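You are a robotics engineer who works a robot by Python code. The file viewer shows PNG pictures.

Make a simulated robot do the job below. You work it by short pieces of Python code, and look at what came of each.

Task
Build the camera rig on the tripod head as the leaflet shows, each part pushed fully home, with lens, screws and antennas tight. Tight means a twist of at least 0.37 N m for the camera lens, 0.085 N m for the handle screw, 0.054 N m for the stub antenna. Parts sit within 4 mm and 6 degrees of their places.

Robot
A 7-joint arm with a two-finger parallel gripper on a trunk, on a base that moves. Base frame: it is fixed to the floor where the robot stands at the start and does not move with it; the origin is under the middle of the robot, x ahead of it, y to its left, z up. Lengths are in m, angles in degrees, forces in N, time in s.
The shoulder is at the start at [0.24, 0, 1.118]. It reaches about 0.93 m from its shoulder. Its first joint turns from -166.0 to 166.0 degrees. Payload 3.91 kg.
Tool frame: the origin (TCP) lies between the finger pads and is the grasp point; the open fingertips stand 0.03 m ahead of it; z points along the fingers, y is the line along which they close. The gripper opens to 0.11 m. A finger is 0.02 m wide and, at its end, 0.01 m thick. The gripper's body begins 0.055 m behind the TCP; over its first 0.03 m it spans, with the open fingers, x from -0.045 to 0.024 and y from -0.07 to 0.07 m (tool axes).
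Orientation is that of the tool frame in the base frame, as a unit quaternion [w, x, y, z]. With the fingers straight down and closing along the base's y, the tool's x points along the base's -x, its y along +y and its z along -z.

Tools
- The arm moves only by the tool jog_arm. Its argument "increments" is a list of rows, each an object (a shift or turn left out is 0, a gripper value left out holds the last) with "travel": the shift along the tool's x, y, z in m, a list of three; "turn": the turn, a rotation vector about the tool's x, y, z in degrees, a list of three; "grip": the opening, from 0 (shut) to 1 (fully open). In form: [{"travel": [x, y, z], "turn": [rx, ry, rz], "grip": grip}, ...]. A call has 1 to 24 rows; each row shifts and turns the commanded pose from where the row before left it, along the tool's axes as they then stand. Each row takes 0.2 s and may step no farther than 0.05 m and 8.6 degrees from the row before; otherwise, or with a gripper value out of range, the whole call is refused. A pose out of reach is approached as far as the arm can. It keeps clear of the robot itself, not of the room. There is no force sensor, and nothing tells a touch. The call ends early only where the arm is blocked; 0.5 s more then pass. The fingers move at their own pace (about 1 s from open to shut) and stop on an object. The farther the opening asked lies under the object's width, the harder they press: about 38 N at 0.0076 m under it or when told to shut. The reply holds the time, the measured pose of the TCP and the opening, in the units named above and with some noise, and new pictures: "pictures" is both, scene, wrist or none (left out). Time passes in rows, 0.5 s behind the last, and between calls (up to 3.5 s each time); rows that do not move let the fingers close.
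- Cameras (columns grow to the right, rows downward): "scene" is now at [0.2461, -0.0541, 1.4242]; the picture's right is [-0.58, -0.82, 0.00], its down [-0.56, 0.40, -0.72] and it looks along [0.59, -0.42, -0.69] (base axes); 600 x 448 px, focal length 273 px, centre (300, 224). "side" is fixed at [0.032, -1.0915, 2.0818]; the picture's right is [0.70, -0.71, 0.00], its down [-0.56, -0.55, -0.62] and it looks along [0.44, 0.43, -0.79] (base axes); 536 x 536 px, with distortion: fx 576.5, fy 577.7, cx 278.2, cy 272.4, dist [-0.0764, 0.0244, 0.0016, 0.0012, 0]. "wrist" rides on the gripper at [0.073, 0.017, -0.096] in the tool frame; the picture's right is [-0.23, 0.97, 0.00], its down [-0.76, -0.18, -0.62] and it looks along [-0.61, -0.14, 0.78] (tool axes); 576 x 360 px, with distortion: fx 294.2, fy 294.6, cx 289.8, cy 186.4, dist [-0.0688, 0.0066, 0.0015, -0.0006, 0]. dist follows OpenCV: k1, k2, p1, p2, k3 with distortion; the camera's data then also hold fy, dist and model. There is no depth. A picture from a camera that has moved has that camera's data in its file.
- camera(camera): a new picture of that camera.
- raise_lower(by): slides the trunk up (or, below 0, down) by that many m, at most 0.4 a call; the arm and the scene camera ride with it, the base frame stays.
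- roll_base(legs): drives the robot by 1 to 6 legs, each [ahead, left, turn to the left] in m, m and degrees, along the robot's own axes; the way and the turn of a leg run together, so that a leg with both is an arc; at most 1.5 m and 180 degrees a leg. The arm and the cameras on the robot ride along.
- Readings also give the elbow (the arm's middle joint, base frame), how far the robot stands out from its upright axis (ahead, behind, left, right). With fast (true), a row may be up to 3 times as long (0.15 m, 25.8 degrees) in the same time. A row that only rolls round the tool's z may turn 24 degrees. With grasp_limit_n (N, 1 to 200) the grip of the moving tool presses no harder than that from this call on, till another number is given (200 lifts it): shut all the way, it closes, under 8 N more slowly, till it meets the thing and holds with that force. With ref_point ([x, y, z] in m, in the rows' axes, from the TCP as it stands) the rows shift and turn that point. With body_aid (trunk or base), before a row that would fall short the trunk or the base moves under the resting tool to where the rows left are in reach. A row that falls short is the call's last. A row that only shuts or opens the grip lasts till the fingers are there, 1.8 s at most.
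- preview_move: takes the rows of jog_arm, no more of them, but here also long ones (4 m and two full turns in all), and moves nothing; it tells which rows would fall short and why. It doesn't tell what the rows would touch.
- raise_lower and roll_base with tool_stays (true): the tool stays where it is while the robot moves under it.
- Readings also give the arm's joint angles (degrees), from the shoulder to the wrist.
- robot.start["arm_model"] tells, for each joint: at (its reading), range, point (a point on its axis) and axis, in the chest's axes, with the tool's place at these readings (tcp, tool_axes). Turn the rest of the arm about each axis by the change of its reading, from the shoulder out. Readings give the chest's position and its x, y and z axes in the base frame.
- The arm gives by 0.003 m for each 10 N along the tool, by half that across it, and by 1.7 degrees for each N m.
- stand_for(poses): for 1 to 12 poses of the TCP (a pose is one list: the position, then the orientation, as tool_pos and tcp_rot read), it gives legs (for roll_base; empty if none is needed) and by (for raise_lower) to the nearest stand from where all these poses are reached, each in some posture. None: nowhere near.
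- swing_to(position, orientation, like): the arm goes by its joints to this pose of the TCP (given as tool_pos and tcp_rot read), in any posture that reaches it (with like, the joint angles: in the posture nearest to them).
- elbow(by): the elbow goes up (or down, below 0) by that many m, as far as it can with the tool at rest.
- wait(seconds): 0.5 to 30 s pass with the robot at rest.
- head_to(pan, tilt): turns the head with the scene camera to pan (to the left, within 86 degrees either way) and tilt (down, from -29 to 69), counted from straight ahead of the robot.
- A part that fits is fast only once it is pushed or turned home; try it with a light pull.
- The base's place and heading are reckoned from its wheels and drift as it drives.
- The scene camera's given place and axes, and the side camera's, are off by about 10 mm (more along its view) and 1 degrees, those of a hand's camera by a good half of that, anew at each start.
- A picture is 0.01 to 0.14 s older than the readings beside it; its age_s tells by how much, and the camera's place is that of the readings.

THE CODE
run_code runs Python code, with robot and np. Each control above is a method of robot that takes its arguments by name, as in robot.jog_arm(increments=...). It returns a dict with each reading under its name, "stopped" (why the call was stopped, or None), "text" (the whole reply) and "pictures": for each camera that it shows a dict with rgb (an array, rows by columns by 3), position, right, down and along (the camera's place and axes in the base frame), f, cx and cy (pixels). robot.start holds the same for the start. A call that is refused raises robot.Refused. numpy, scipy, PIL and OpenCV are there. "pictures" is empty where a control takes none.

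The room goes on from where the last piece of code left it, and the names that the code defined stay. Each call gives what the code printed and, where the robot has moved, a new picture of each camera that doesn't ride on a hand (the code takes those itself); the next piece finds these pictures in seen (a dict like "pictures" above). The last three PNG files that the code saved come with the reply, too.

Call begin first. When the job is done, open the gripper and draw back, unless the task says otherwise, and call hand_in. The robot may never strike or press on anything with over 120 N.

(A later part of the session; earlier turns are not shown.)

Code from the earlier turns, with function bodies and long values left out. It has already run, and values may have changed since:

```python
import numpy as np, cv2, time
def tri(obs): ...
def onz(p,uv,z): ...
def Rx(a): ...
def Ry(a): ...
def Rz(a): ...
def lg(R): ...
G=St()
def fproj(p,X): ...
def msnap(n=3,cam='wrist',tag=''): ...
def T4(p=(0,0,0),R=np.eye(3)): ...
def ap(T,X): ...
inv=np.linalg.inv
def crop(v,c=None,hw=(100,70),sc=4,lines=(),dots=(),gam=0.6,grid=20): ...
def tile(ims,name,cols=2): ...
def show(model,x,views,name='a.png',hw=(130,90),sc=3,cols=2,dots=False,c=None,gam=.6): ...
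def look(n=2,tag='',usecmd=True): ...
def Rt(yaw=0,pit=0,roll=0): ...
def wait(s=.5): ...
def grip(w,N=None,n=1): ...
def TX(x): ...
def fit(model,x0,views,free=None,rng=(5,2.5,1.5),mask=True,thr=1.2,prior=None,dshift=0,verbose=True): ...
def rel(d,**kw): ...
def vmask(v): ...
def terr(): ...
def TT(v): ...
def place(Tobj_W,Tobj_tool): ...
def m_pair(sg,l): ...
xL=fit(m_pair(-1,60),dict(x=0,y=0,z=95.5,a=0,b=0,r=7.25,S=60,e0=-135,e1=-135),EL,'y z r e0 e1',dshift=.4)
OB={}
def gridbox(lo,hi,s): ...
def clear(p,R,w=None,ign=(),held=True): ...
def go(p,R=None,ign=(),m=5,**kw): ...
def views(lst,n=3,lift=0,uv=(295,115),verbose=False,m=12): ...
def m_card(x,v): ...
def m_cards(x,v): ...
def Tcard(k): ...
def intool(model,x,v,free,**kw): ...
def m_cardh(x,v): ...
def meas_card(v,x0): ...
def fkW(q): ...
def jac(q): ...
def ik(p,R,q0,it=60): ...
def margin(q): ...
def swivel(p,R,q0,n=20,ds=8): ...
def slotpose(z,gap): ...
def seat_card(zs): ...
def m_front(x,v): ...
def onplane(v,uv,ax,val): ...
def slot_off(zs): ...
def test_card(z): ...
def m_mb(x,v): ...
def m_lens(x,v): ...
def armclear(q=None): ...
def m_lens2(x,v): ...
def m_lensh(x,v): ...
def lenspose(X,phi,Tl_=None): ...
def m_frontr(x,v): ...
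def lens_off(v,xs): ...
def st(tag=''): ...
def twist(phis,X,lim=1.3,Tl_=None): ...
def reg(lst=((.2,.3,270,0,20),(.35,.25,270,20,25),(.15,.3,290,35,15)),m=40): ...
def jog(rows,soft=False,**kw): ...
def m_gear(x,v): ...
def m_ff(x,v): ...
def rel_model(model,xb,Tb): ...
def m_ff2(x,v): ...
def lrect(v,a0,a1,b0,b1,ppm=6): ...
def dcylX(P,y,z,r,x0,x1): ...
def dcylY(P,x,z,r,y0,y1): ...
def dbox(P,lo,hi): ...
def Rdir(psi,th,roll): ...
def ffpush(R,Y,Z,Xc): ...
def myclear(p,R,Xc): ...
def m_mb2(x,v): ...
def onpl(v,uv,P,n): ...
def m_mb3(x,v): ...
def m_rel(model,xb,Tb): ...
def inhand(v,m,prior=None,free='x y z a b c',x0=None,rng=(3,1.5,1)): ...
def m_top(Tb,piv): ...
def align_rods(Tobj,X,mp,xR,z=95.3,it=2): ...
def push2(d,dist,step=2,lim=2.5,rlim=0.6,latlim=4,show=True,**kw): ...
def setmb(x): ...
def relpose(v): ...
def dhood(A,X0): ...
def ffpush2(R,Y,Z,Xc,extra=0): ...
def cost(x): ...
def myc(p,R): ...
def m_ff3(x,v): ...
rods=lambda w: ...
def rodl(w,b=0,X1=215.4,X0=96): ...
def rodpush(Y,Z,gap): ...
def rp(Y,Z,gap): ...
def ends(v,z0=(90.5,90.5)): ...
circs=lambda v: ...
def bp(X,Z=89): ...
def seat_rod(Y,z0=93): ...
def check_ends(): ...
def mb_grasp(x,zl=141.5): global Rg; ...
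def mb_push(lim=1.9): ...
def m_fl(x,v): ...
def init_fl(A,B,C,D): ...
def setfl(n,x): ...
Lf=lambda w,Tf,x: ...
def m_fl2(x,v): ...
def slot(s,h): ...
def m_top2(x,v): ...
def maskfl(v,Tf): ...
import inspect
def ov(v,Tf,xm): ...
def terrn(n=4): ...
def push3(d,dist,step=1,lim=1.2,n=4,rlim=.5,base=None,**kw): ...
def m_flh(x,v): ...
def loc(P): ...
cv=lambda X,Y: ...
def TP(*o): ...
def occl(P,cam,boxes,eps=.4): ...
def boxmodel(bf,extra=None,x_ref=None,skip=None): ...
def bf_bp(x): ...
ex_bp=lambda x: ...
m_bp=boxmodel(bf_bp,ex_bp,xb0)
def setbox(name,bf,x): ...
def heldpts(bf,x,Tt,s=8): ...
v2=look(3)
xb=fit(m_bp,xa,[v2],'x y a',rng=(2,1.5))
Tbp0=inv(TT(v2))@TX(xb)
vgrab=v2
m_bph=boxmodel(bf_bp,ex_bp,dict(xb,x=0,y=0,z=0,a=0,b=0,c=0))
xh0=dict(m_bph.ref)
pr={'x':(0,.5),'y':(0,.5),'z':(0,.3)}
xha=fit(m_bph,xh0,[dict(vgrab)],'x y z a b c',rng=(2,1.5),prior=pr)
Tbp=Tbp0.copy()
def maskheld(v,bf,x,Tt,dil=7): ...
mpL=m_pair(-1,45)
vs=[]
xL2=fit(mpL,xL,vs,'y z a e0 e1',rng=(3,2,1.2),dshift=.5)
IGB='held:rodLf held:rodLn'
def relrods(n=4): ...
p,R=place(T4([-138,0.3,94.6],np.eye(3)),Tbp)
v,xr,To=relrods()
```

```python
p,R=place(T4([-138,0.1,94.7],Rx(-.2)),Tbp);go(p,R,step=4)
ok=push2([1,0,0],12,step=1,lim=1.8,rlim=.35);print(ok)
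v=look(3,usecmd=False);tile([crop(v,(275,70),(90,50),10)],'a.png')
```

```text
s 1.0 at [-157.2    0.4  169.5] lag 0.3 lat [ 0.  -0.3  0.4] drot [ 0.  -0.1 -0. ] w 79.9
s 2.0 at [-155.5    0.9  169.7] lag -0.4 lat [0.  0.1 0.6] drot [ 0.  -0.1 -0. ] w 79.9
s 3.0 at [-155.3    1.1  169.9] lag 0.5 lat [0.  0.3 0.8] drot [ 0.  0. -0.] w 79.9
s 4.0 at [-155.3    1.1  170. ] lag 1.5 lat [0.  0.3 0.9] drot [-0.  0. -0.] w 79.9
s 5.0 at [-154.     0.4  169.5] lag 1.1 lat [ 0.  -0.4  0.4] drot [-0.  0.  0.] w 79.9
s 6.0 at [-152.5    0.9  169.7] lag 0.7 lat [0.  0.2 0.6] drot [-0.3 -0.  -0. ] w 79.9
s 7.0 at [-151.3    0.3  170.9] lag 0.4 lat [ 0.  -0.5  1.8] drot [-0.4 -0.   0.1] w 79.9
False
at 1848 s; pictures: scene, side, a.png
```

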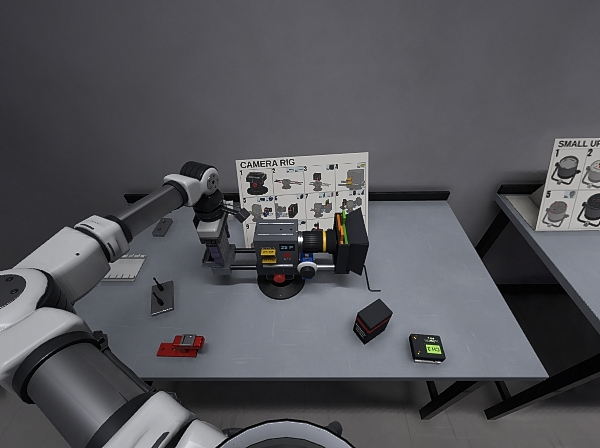

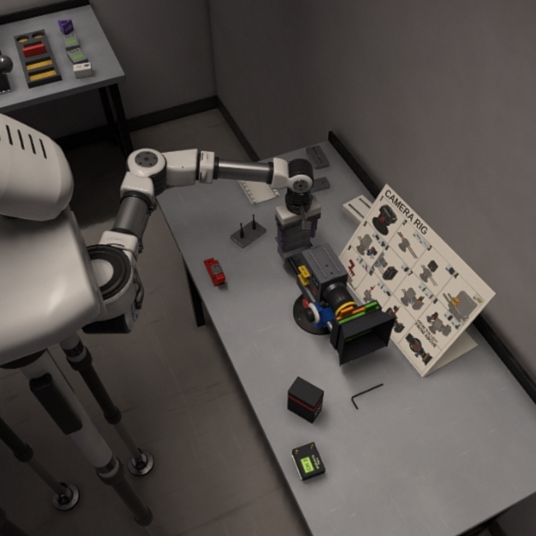

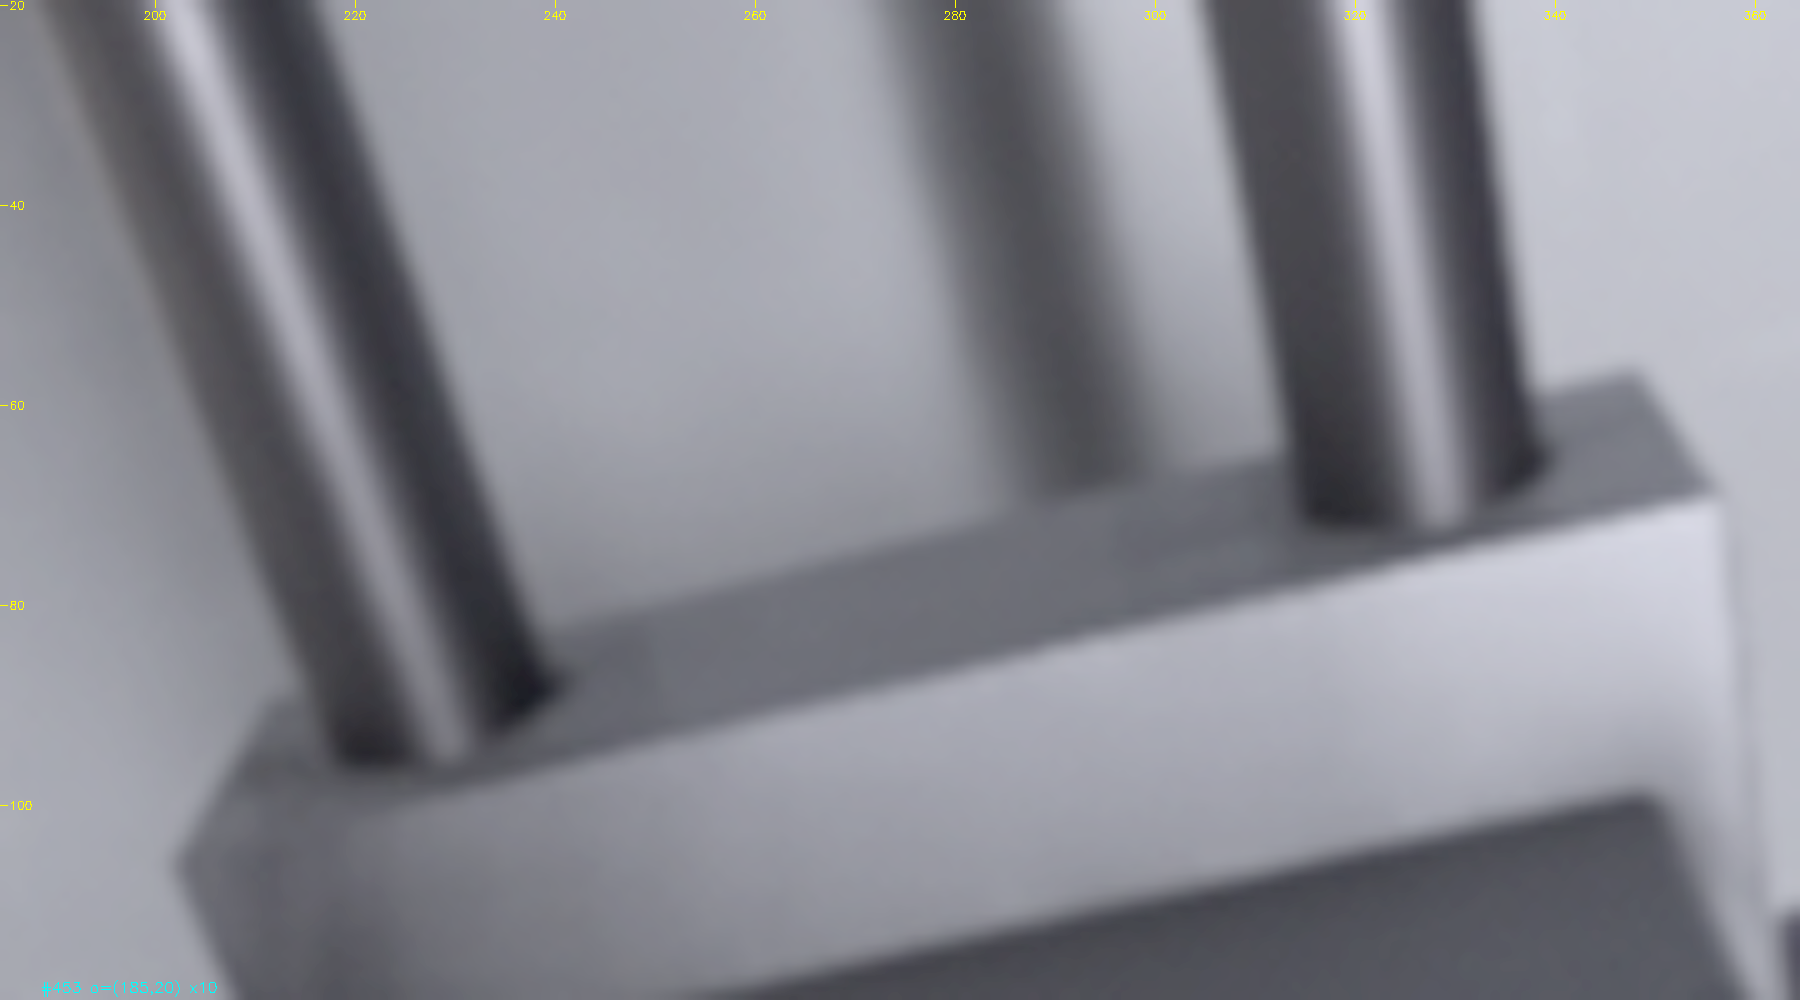

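```python
rel([0,-.5,.3],free=False);print(terr())
def slide(n,step=2,lim=1.9):
    for i in range(n):
        rel([step,0,0],free=False,step=4);e,r=terr();o=G.p+e+G.R@Tbp[:3,3]
        print('obj',o.round(1),'e',e.round(1),'r',r.round(2))
        if -e[0]>lim or np.linalg.norm(r-r_free)>.6: return False
    return True
r_free=np.array([.2,-.22,0])
ok=slide(14)
```

```text
(array([-0.3733,  0.0143,  1.4655]), array([-0.0235, -0.2423,  0.0824]))
obj [-129.4   -0.2   96.2] e [-0.4  0.2  1.2] r [-0.08 -0.19 -0.08]
obj [-127.    -1.    95.8] e [ 0.  -0.6  0.8] r [ 0.04 -0.14  0.06]
obj [-125.3   -0.7   95.7] e [-0.3 -0.3  0.7] r [-0.01 -0.08  0.07]
obj [-123.7   -0.2   95.8] e [-0.7  0.2  0.8] r [-0.02 -0.1   0.01]
obj [-120.5   -0.2   95.2] e [0.5 0.2 0.2] r [ 0.02 -0.17 -0.05]
obj [-120.1    0.5   95.5] e [-1.1  0.9  0.5] r [ 0.03 -0.15 -0.1 ]
obj [-117.8    0.7   95.6] e [-0.8  1.1  0.6] r [-0.08 -0.2  -0.09]
obj [-114.4    0.6   96.4] e [0.6 1.  1.4] r [-0.08 -0.16 -0.06]
obj [-114.     0.3   96.2] e [-1.   0.7  1.2] r [-0.08 -0.19 -0.1 ]
obj [-111.8    1.1   96.5] e [-0.8  1.5  1.5] r [-0.09 -0.17 -0.05]
obj [-110.4   -0.7   95.9] e [-1.4 -0.3  0.9] r [ 0.09 -0.17  0.03]
obj [-107.7   -0.3   95.9] e [-0.7  0.1  0.9] r [ 0.21 -0.02 -0.01]
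obj [-104.8    0.    96.2] e [0.2 0.4 1.2] r [-0.04 -0.1   0.  ]
obj [-102.     0.2   95.1] e [1.  0.6 0.1] r [ 0.05 -0.15 -0.01]
at 1856 s; pictures: scene, side
```

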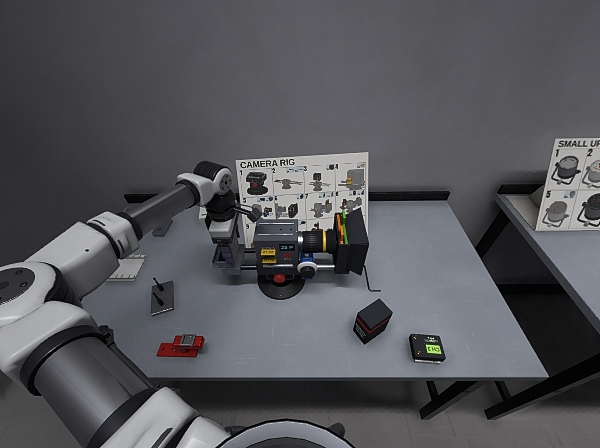

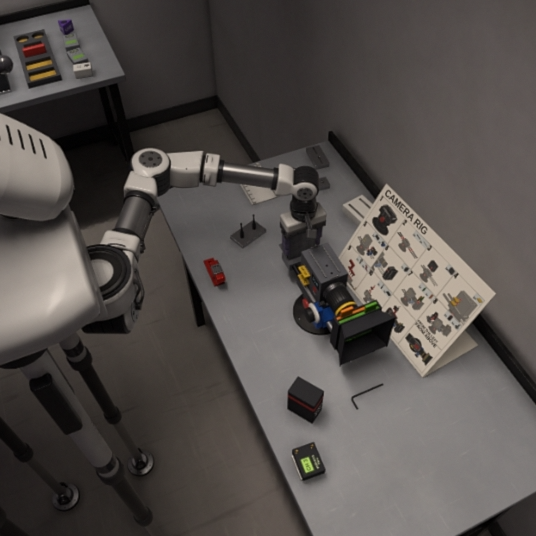

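```python
p_end,_=place(T4([-59.5,0,95.3],np.eye(3)),Tbp);print(clear(p_end,G.R,ign=G.ign+('held:head',)))
G.ign=G.ign+('held:head','held:body')
def slide(n,step=2,lim=1.9,m=1):
    for i in range(n):
        rel([step,0,0],free=False,step=4,m=m);e,r=terr();o=G.p+e+G.R@Tbp[:3,3]
        print('obj',o.round(1),'e',e.round(1),'r',r.round(2))
        if -e[0]>lim or np.linalg.norm(r-r_free)>.6: return False
    return True
r_free=np.array([.05,-.16,0])
ok=slide(19)
if ok: ok=slide(9,1,lim=2.0)
v=look(3,usecmd=False);s_=msnap(4,'scene');tile([crop(v,(275,100),(120,100),4),crop(s_,(255,255),(45,45),9)],'a.png')
```

```text
[(np.float64(6.3), 'held', 'body'), (np.float64(6.5), 'palm', 'body'), (np.float64(12.4), 'fing', 'body')]
obj [-101.2    0.1   95. ] e [-0.2  0.5 -0. ] r [ 0.21 -0.14  0.02]
obj [-100.    -0.2   95.9] e [-1.   0.2  0.9] r [ 0.16 -0.12  0.05]
obj [-97.2  -0.3  96.3] e [-0.2  0.1  1.3] r [-0.01 -0.08 -0.07]
obj [-95.7  -0.   95.6] e [-0.7  0.4  0.6] r [ 0.22 -0.03 -0.03]
obj [-93.3   0.2  96.2] e [-0.3  0.6  1.2] r [ 0.08 -0.2  -0.02]
obj [-92.2  -0.5  95.7] e [-1.2 -0.1  0.7] r [ 0.18 -0.14  0.07]
obj [-90.3  -0.9  95.5] e [-1.3 -0.5  0.5] r [ 0.22 -0.04  0.07]
obj [-88.2   0.2  94.8] e [-1.2  0.6 -0.2] r [ 0.01 -0.16 -0.04]
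obj [-85.6   0.9  95.6] e [-0.6  1.3  0.6] r [ 0.12 -0.13  0.01]
obj [-84.8  -0.9  95.4] e [-1.8 -0.5  0.4] r [ 0.24 -0.1   0.03]
obj [-82.4   0.   95.8] e [-1.4  0.4  0.8] r [ 0.05 -0.12  0.02]
obj [-79.3  -0.1  95.7] e [-0.3  0.3  0.7] r [-0.04 -0.07  0.07]
obj [-78.9  -0.4  95.4] e [-1.9 -0.   0.4] r [ 0.25 -0.16  0.1 ]
at 1862 s; pictures: scene, side, a.png
```

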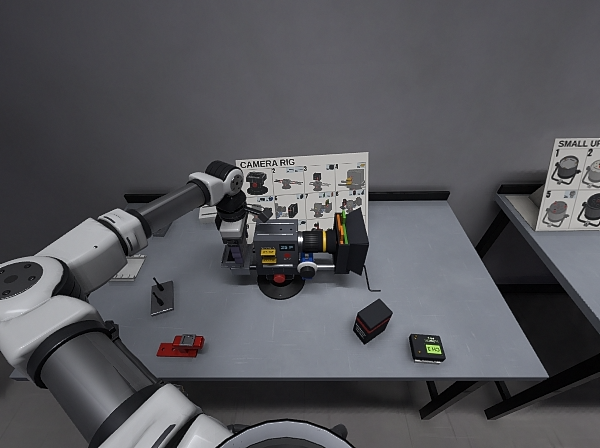

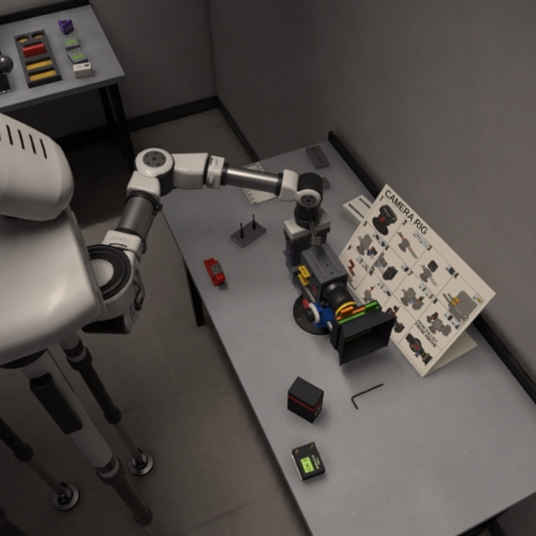

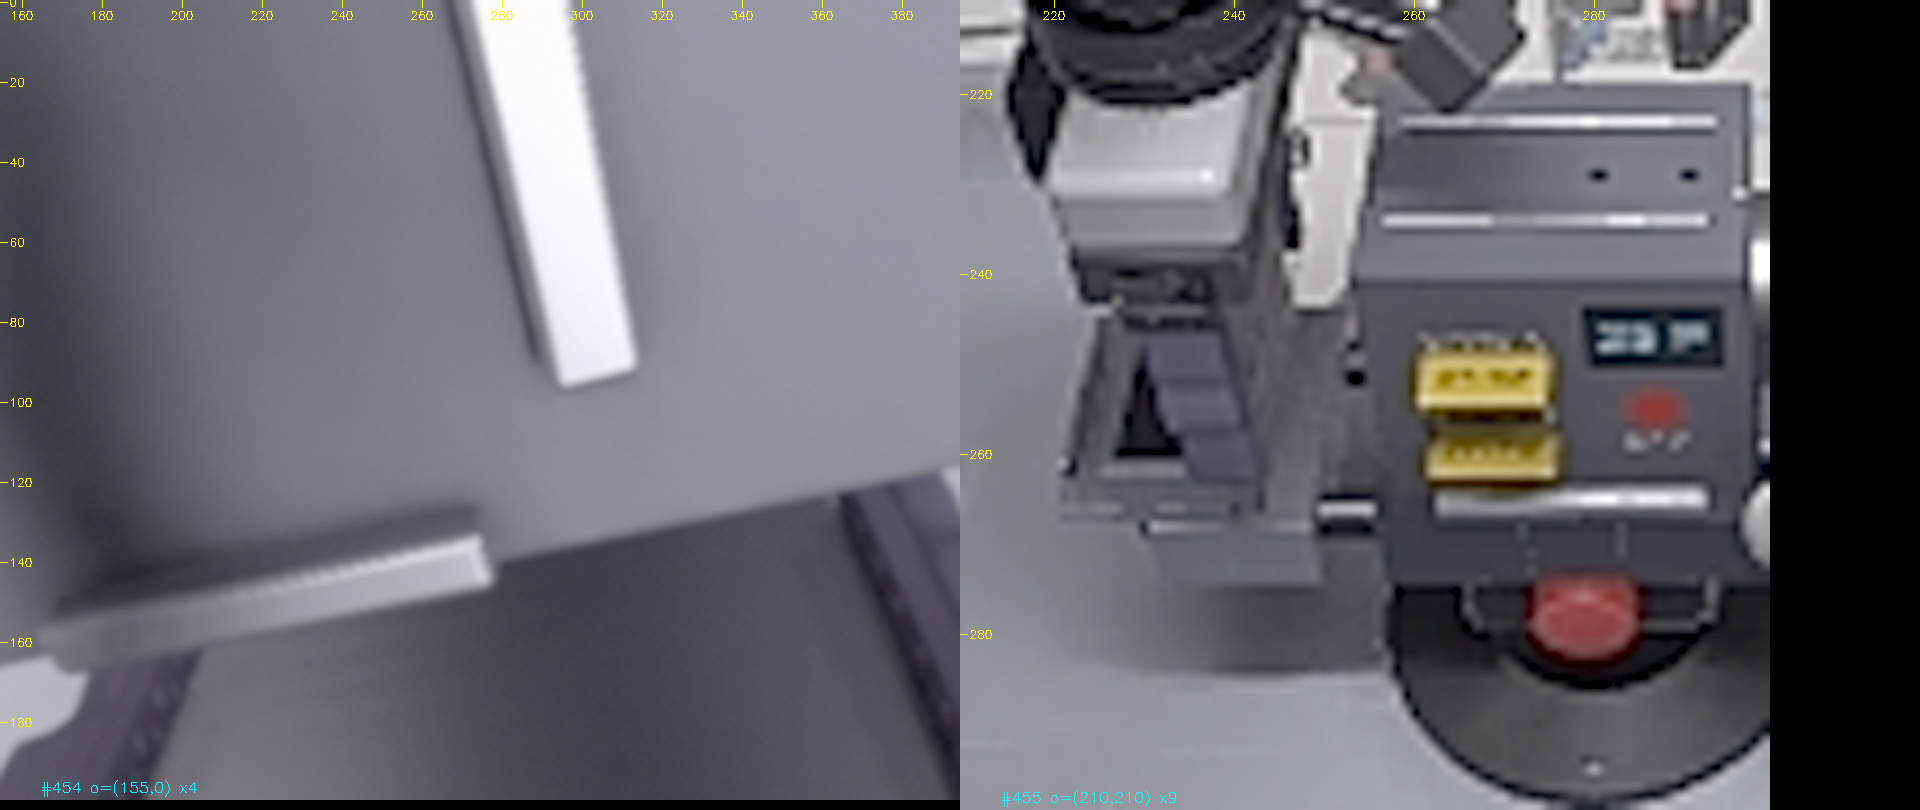

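```python
ok=slide(7,lim=3)
if ok: ok=slide(8,1,lim=3)
v=look(3,usecmd=False);s_=msnap(4,'scene');tile([crop(v,(275,100),(120,100),4),crop(s_,(255,255),(45,45),9)],'a.png')
```

```text
obj [-76.7  -0.5  95.7] e [-1.7 -0.1  0.7] r [ 0.26 -0.11  0.07]
obj [-74.4   0.1  95.8] e [-1.4  0.5  0.8] r [-0.01 -0.1   0.  ]
obj [-72.1   0.2  96.2] e [-1.1  0.6  1.2] r [-0.06 -0.21 -0.05]
obj [-70.2  -0.6  96.1] e [-1.2 -0.2  1.1] r [-0.08 -0.22 -0.01]
obj [-67.8  -0.1  95.9] e [-0.8  0.3  0.9] r [-0.05 -0.15 -0.07]
obj [-65.5   0.1  95.2] e [-0.5  0.5  0.2] r [ 0.18 -0.09 -0.08]
obj [-63.6   0.7  95.8] e [-0.6  1.1  0.8] r [-0.01 -0.12 -0.03]
obj [-63.7   0.6  95.9] e [-1.7  1.   0.9] r [-0.03 -0.15 -0.05]
obj [-61.9   0.3  96.4] e [-0.9  0.7  1.4] r [ 0.15 -0.22 -0.02]
obj [-60.    0.1  95.1] e [-0.   0.5  0.1] r [ 0.16 -0.09  0.01]
obj [-59.4  -0.2  95.6] e [-0.4  0.2  0.6] r [0.25 0.01 0.06]
obj [-59.3  -0.2  95.5] e [-1.3  0.2  0.5] r [ 0.24 -0.    0.03]
obj [-59.2  -0.2  95.5] e [-2.2  0.2  0.5] r [0.24 0.1  0.03]
obj [-58.9  -0.3  95.3] e [-2.9  0.1  0.3] r [0.15 0.25 0.08]
obj [-58.6  -0.3  95.4] e [-3.6  0.1  0.4] r [0.16 0.41 0.  ]
at 1869 s; pictures: scene, side, a.png
```

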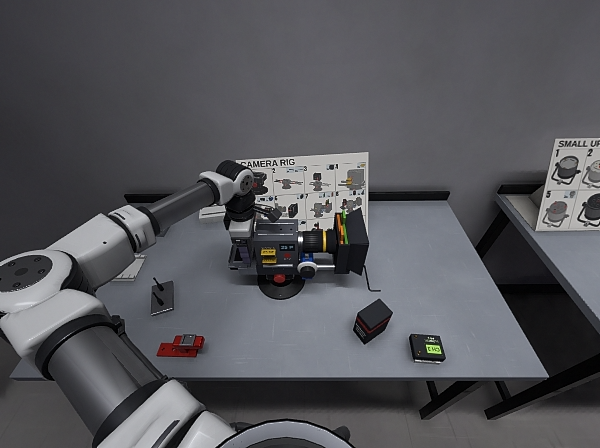

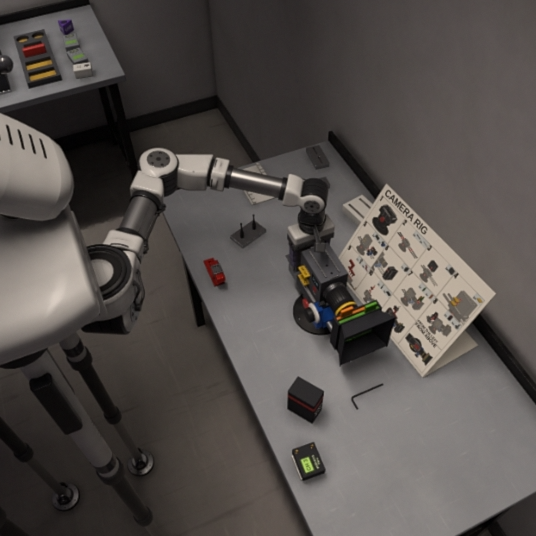

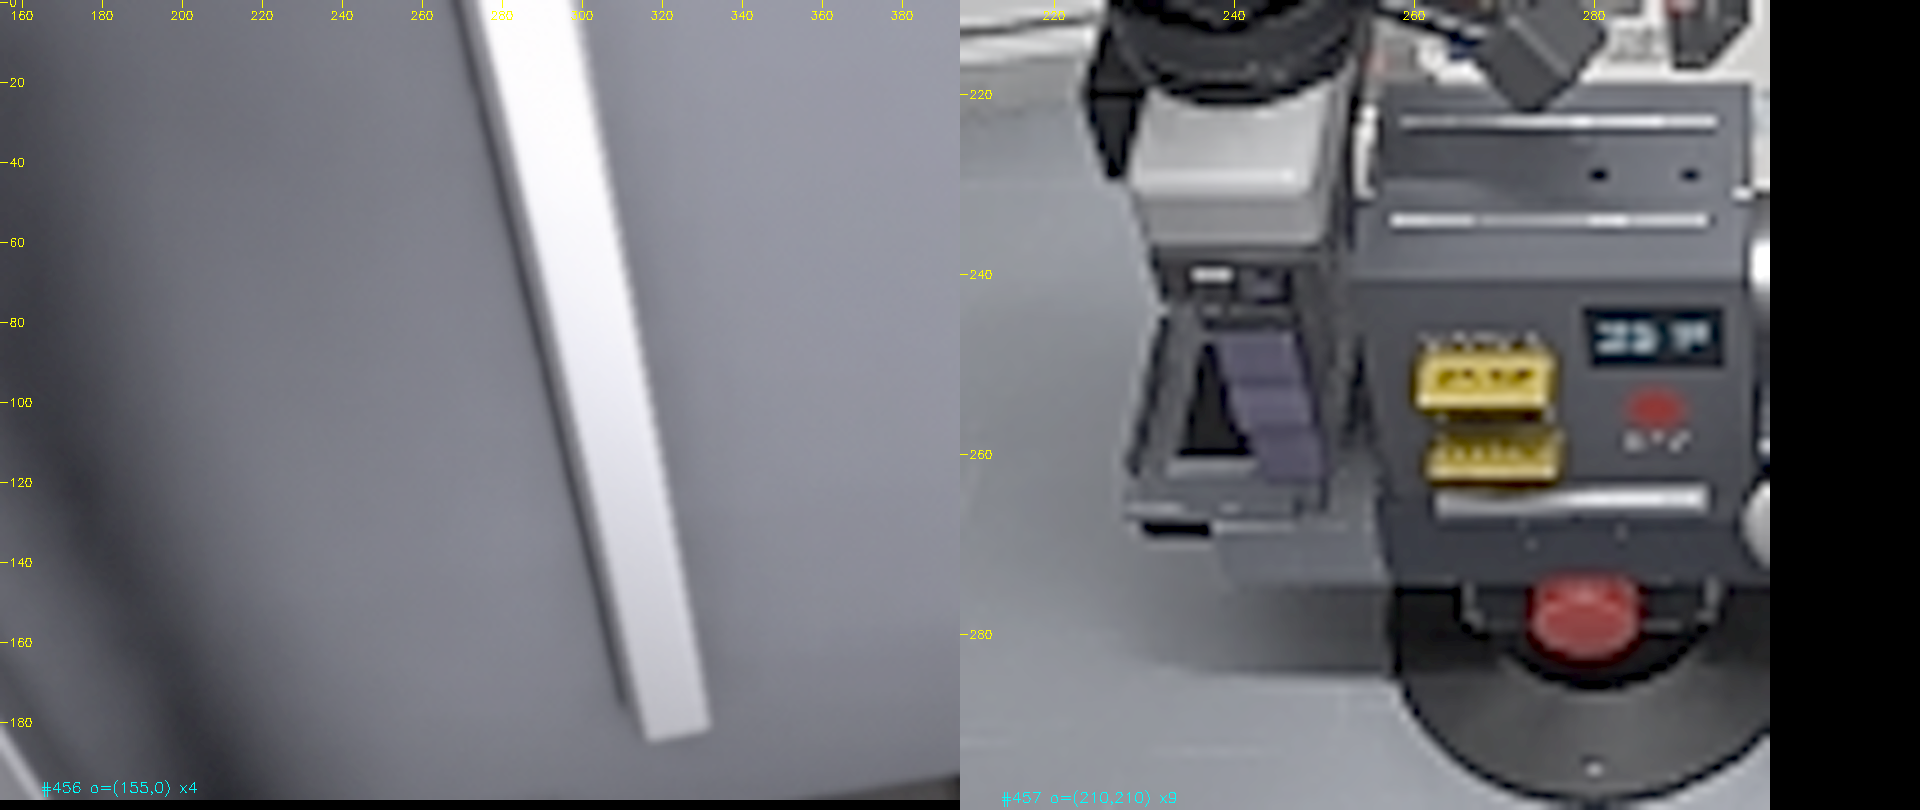

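```python
def objp(): 
    e,r=terr();o=G.p+e+G.R@Tbp[:3,3];print('cmd',(G.p+G.R@Tbp[:3,3]).round(1),'obj',o.round(1),'e',e.round(1),'r',r.round(2))
vv=[]
for dx in(-2,-1.5,-1,-1,-1):
    rel([dx,0,0],free=False,step=2,m=1);wait();objp();vv.append(look(2,usecmd=False))
tile([crop(v,(310,160),(36,36),5) for v in vv],'a.png',5)
```

```text
cmd [-57.   -0.4  95. ] obj [-59.5  -0.3  95.2] e [-2.5  0.1  0.2] r [ 0.19  0.14 -0.03]
cmd [-58.5  -0.4  95. ] obj [-59.5   0.1  95.8] e [-1.   0.5  0.8] r [ 0.06 -0.05 -0.01]
cmd [-59.5  -0.4  95. ] obj [-60.8   0.6  96.4] e [-1.3  1.   1.4] r [ 0.05 -0.16 -0.02]
cmd [-60.5  -0.4  95. ] obj [-60.9   0.5  96.5] e [-0.4  0.9  1.5] r [ 0.07 -0.13 -0.02]
cmd [-61.5  -0.4  95. ] obj [-61.4   0.6  95.1] e [0.1 1.  0.1] r [ 0.11 -0.14 -0.09]
at 1873 s; pictures: scene, side, a.png
```

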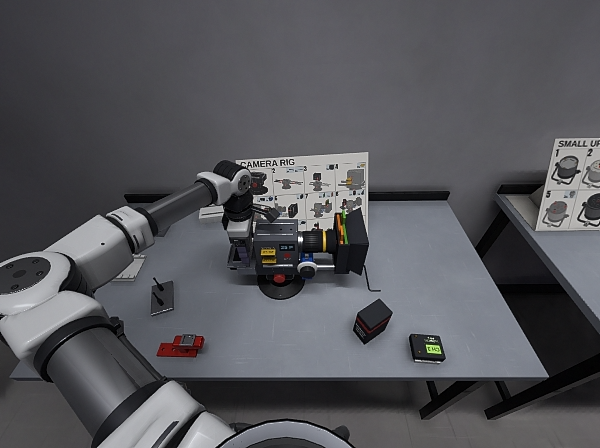

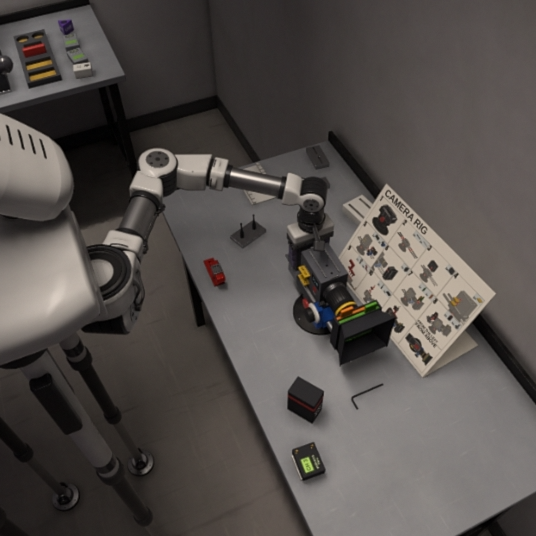

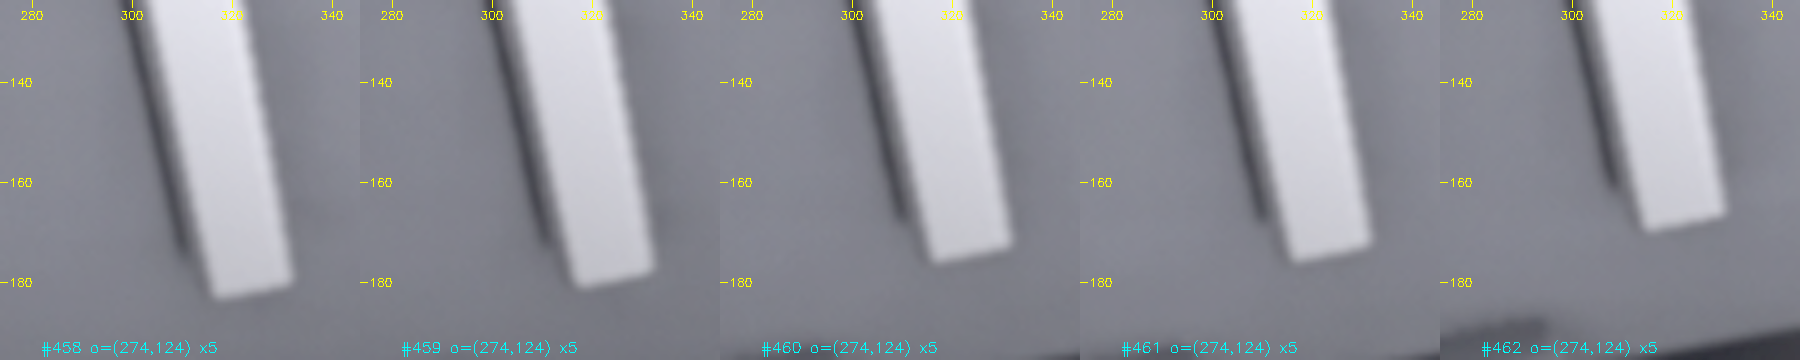

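```python
for dx in(1.5,1.5,1):
    rel([dx,0,0],free=False,step=2,m=1);wait();objp()
grip(86);wait();grip(100);wait();G.held=None;G.ign=()
xbm=dict(xb,x=-59.5,y=0.1,z=95.3,a=0,b=0,c=0);setbox('bp',bf_bp,xbm)
rel([-1,0,80],step=12,m=2);st()
m_bp.ref=xbm
vs=views([(0,25,210,[-95,-10,130]),(-50,25,220,[-100,0,130]),(35,15,220,[-95,0,140])],verbose=True)
for v in vs: v.pop('_ok',None)
xbm2=fit(m_bp,xbm,vs,'x y z a b c',rng=(3,2,1.5),dshift=.5)
show(m_bp,xbm2,vs,hw=(150,120),sc=3)
```

```text
cmd [-60.   -0.4  95. ] obj [-60.3   0.1  95.6] e [-0.3  0.5  0.6] r [ 0.2  -0.01 -0.01]
cmd [-58.5  -0.4  95. ] obj [-60.4  -0.5  96.1] e [-1.9 -0.1  1.1] r [ 0.19 -0.07  0.03]
cmd [-57.5  -0.4  95. ] obj [-60.3  -0.5  96.1] e [-2.8 -0.1  1.1] r [0.16 0.02 0.02]
 t 1880.9 p [-77.9   1.  250.6] err [0.4 0.6 0.9] [0.2 0.1 0. ] w 99.8 q [-63. 100.  93.  96.  80.  86.  58.] elb [-240. -323.  473.] (179, 'fore', 'body')
d=234 t 1887.2 p [-91.8 -77.7 222.8] err [1.  0.3 0.1] [-0.   0.2  0. ] w 99.8 q [-87.  96.  93. 127. 105.  66. 135.] elb [-298. -460.  445.] (172, 'fore', 'body')
-50 25 [-141.7015  -39.3376  213.6538] would fall short: row 2 (row 2: joint 7 at its end (1 is at the shoulder); short by 0.032 m and 27.0 degrees; another posture of the arm reaches the l
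d=260 t 1890.8 p [-57.2 -56.7 262.6] err [-0.8 -1.6 -0.5] [ 0.2 -0.1 -0. ] w 99.8 q [-72. 103.  90. 119.  93.  82.  97.] elb [-263. -373.  490.] (190, 'fore', 'body')
fit n [220, 217] med 0.29 x=-59.55(0.40) y=0.22(0.38) z=95.78(0.40) a=0.09(0.07) b=-0.09(0.06) c=0.23(0.07)
 shifts [[0.2, -0.0, 0.1], [-0.2, 0.0, -0.1]]
at 1891 s; pictures: scene, side, a.png
```

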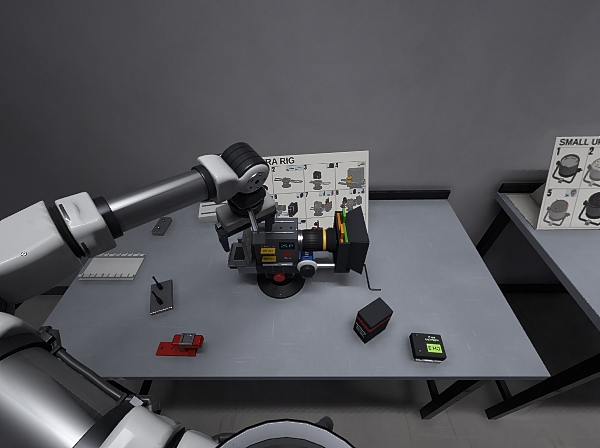

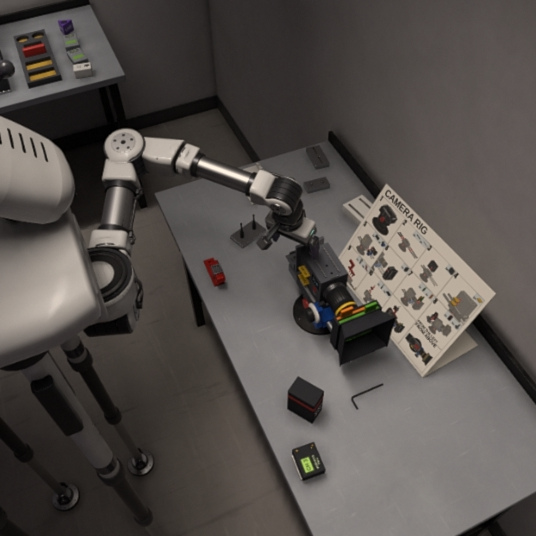

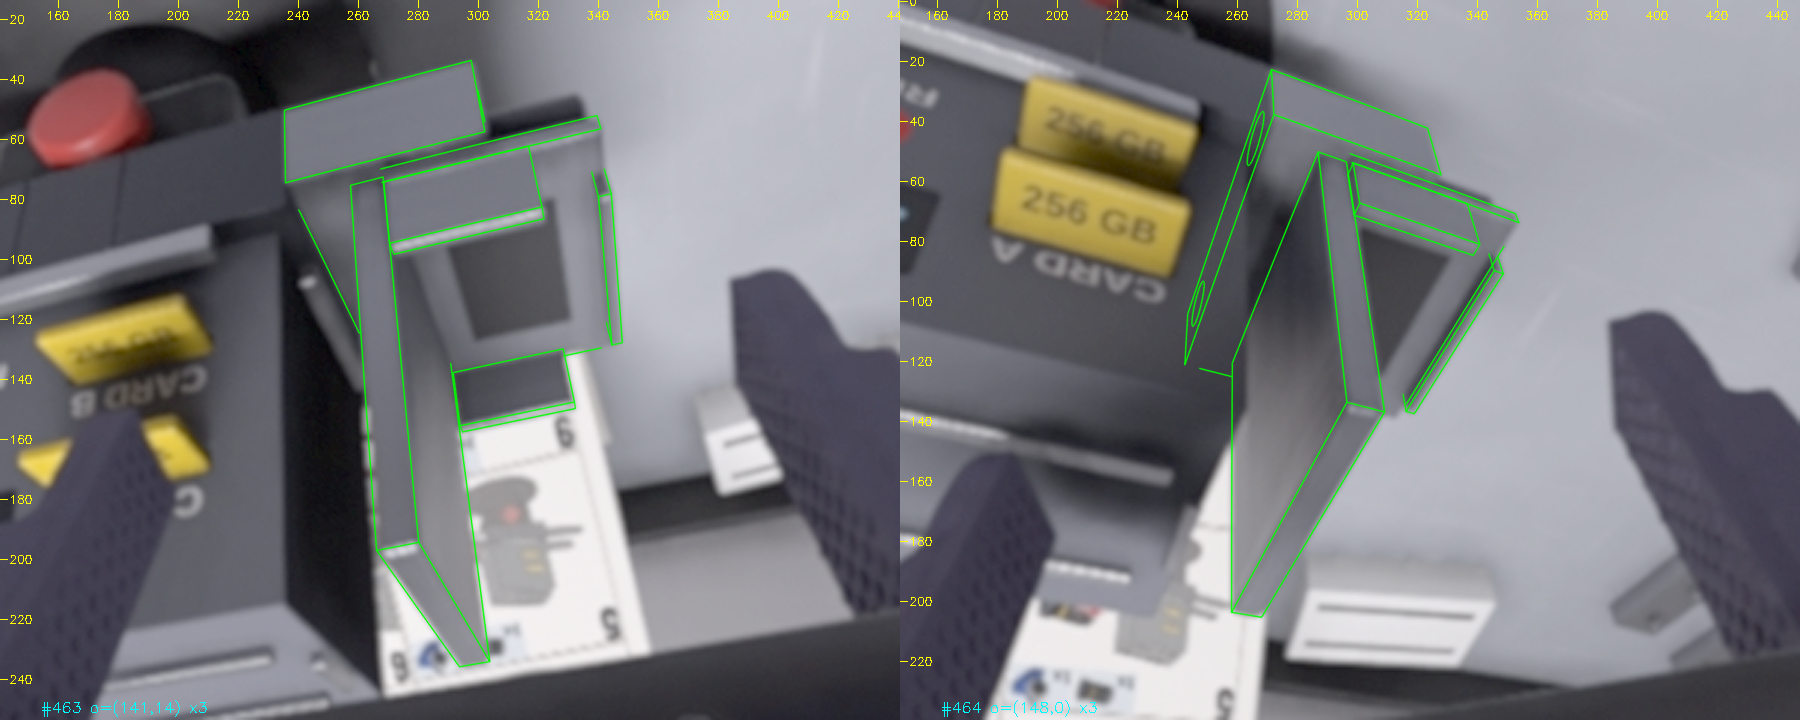

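```python
xbm=xbm2;setbox('bp',bf_bp,xbm);m_bp.ref=xbm
go([-40,-120,300],Rt(35,10));go([200,-170,280],Rt(20,10));grip(110)
Tb=[240,-160,55]
vt=views([(0,15,220,Tb),(-45,30,230,Tb),(45,25,220,Tb),(100,25,220,Tb),(140,25,230,Tb),(190,5,230,Tb)],verbose=True)
tile([crop(v,(295,125),(100,110),3,gam=.45) for v in vt],'w.png',3)
```

```text
d=220 t 1896.7 p [ 242.7 -201.4  147.3] err [-0.6  0.4  0.1] [ 0.4  0.1 -0.1] w 109.8 q [-30. 101. 108. 138. 111.  75.  69.] elb [ -89. -191.  473.] (160, 'fore', 'mbh')
-45 30 [ 190.5931 -212.9932  139.1527] would fall short: row 2 (row 2: joint 4 at its end (1 is at the shoulder); short by 0.022 m and 19.0 degrees; the last pose is in reach with the trunk
d=220 t 1899.1 p [ 282.8 -198.4  137.4] err [ 0.  -0.2 -1.1] [ 0.  -0.  -0.2] w 109.8 q [-12.  95. 108. 125. 105.  96.  21.] elb [  17. -158.  439.] (146, 'fore', 'mbh')
d=220 t 1902.0 p [ 295.6 -148.1  138.3] err [-0.1 -1.1 -0.4] [-0.   0.  -0.4] w 109.8 q [-10.  93. 105. 102.  86.  99. -12.] elb [  33. -155.  422.] (92, 'fore', 'mbh')
d=270 t 1904.3 p [301.4 -88.5 171.2] err [-0.2 -0.8  0.1] [-0.3 -0.  -0.2] w 109.8 q [-11.  92. 101.  85.  73. 100. -33.] elb [  27. -156.  421.] (88, 'fore', 'mbh')
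d=246 t 1909.4 p [ 233. -124.  177.] err [ 0.8 -1.   1.1] [ 0.3  0.  -0.2] w 109.8 q [-33. 102. 103. 115.  80.  74. -89.] elb [-104. -200.  479.] (94, 'fore', 'mbh')
at 1909 s; pictures: scene, side, w.png
```

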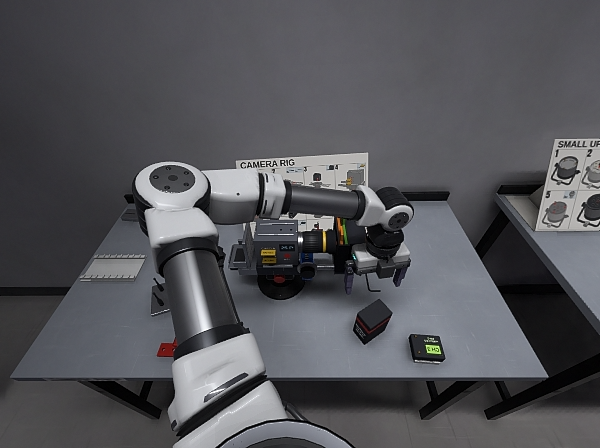

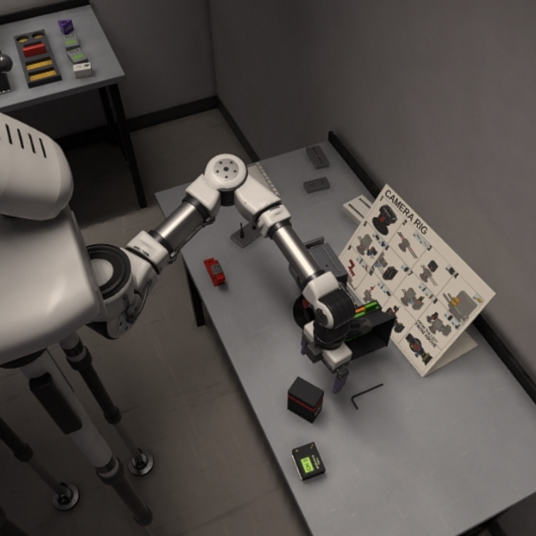

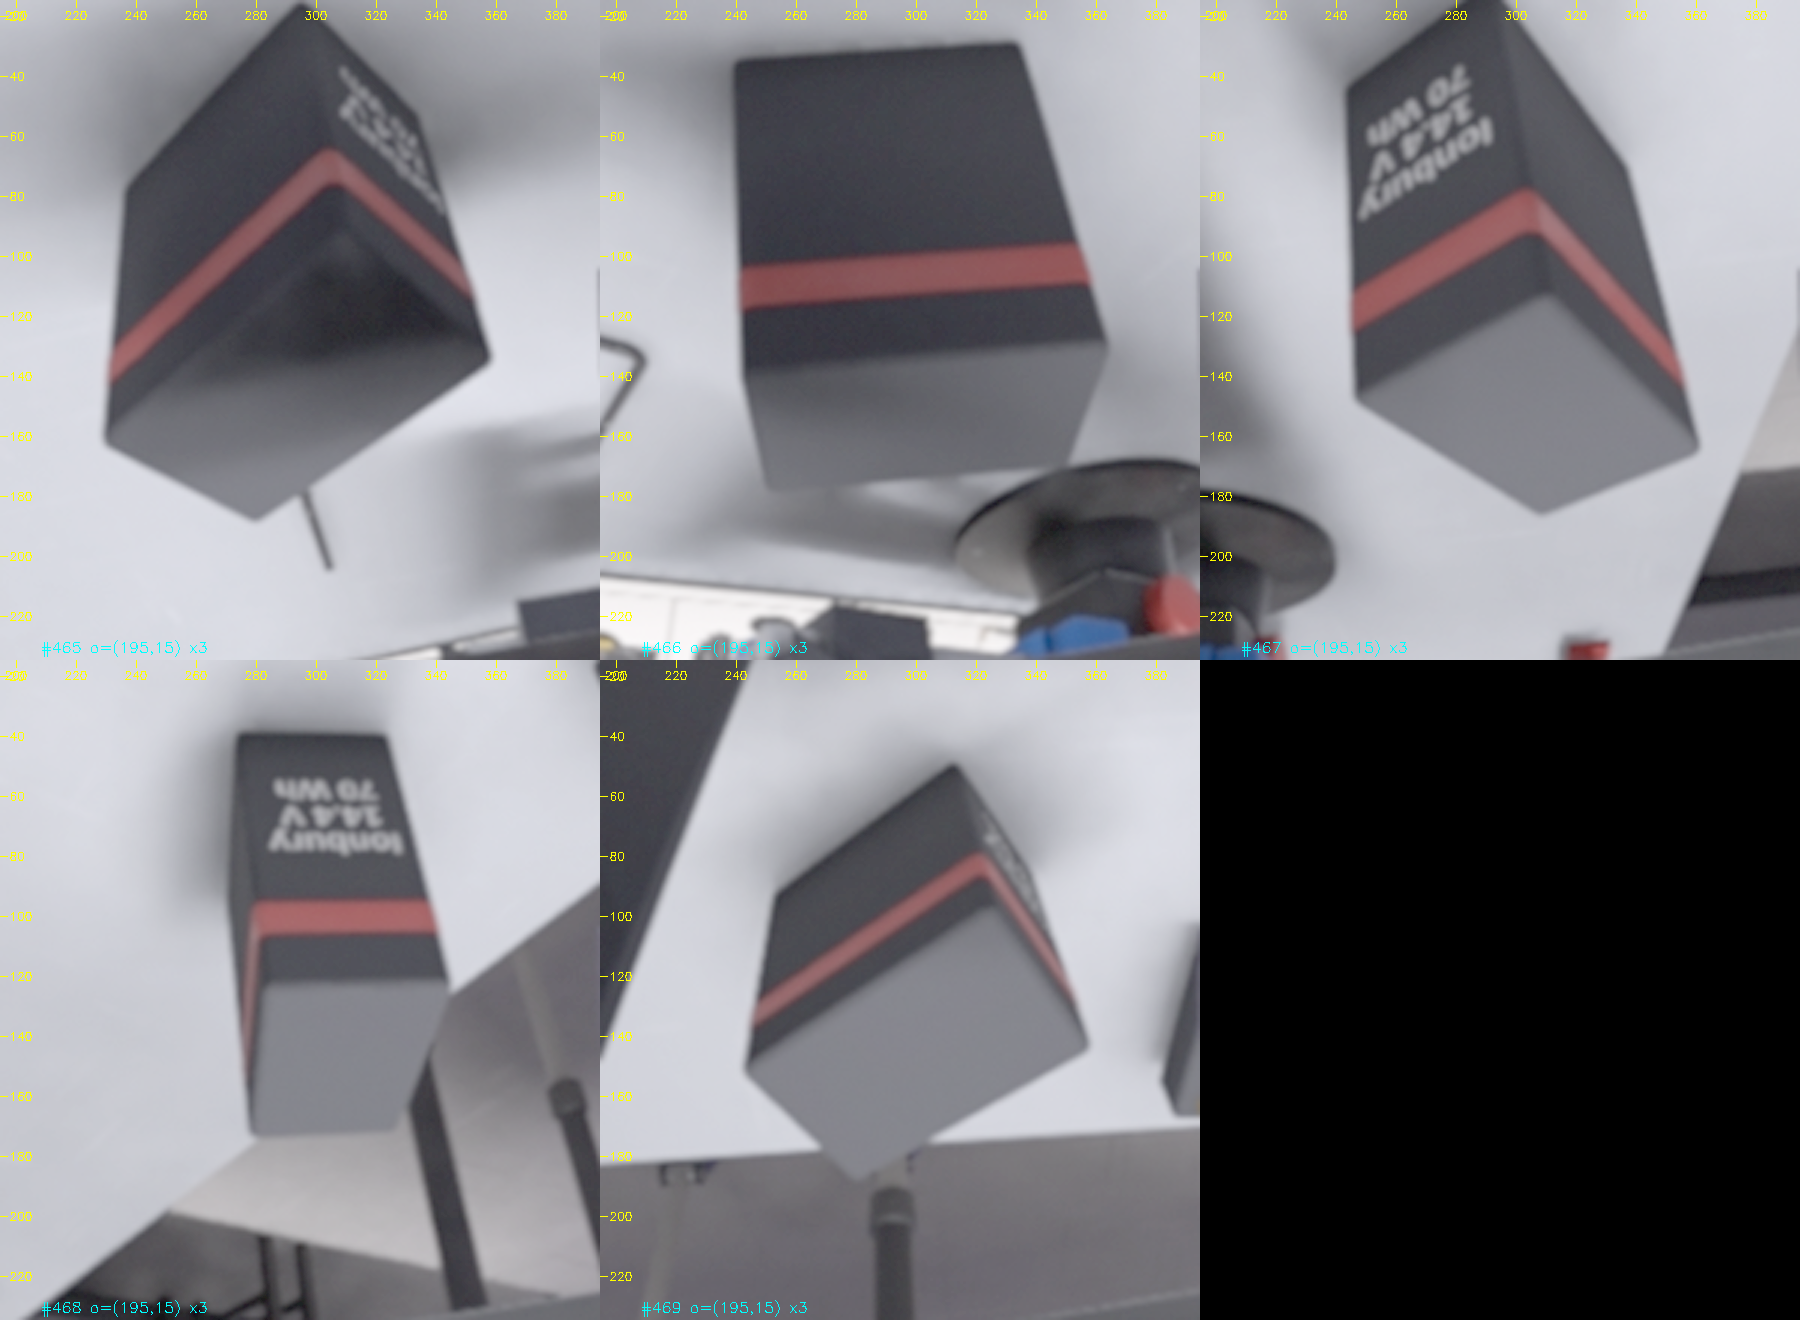

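```python
cv=lambda X,Y:(195+X/3,15+Y/3)
P=[tri([(vt[0],cv(490,358)),(vt[1],cv(470,465)),(vt[2],cv(340,515))]),tri([(vt[0],cv(105,440)),(vt[1],cv(143,372)),(vt[2],cv(350,293))])]
A=[onz(vt[4],cv(*u),90) for u in((392,245),(490,385),(258,520),(145,410))];print(P,np.round(A,1))
A=np.array(A);c0=A.mean(0);d=A[1]-A[0];print(c0,np.linalg.norm(d),np.linalg.norm(A[3]-A[0]),np.degrees(np.arctan2(d[1],d[0])))
bf_ba=lambda x:[([-x['D']/2,-x['W']/2,0],[x['D']/2,x['W']/2,x['H']],(),12)]
xa0=dict(x=c0[0],y=c0[1],z=-4.5,a=float(np.degrees(np.arctan2(d[1],d[0]))),D=46,W=73,H=95)
m_ba=boxmodel(bf_ba,None,xa0)
xa1=fit(m_ba,xa0,vt,None,rng=(8,5,3,1.5),dshift=.5)
m_ba.ref=xa1;xa1=fit(m_ba,xa1,vt,None,rng=(2,1.5),dshift=.5)
show(m_ba,xa1,vt,hw=(100,110),sc=3,cols=3)
```

```text
[(array([ 200.0631, -165.7558,   94.2204]), array([0.6179, 0.8532, 0.5403])), (array([ 284.8415, -165.7961,   93.4294]), array([0.6627, 0.1773, 0.7303]))] [[ 260.6 -128.4   90. ]
 [ 285.5 -167.4   90. ]
 [ 224.4 -208.3   90. ]
 [ 199.4 -168.2   90. ]]
[ 242.4784 -168.0818   90.    ] 46.2284167350538 72.98058207721527 -57.406029464965975
fit n [96, 84, 104, 102, 104] med 0.24 x=242.59(0.31) y=-165.28(0.27) z=-3.33(0.50) a=-57.67(0.10) D=46.45(0.13) W=72.46(0.16) H=97.15(0.24)
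 shifts [[-0.0, 0.1, -0.1], [-0.0, -0.3, -0.2], [-0.0, 0.1, 0.2], [-0.3, 0.3, 0.2], [0.6, -0.1, -0.0]]
fit n [95, 84, 104, 102, 103] med 0.25 x=242.59(0.31) y=-165.28(0.27) z=-3.34(0.51) a=-57.66(0.09) D=46.44(0.13) W=72.45(0.16) H=97.17(0.24)
 shifts [[-0.0, 0.1, -0.1], [-0.1, -0.4, -0.2], [-0.0, 0.1, 0.2], [-0.3, 0.3, 0.2], [0.6, -0.1, -0.0]]
at 1909 s; pictures: a.png
```

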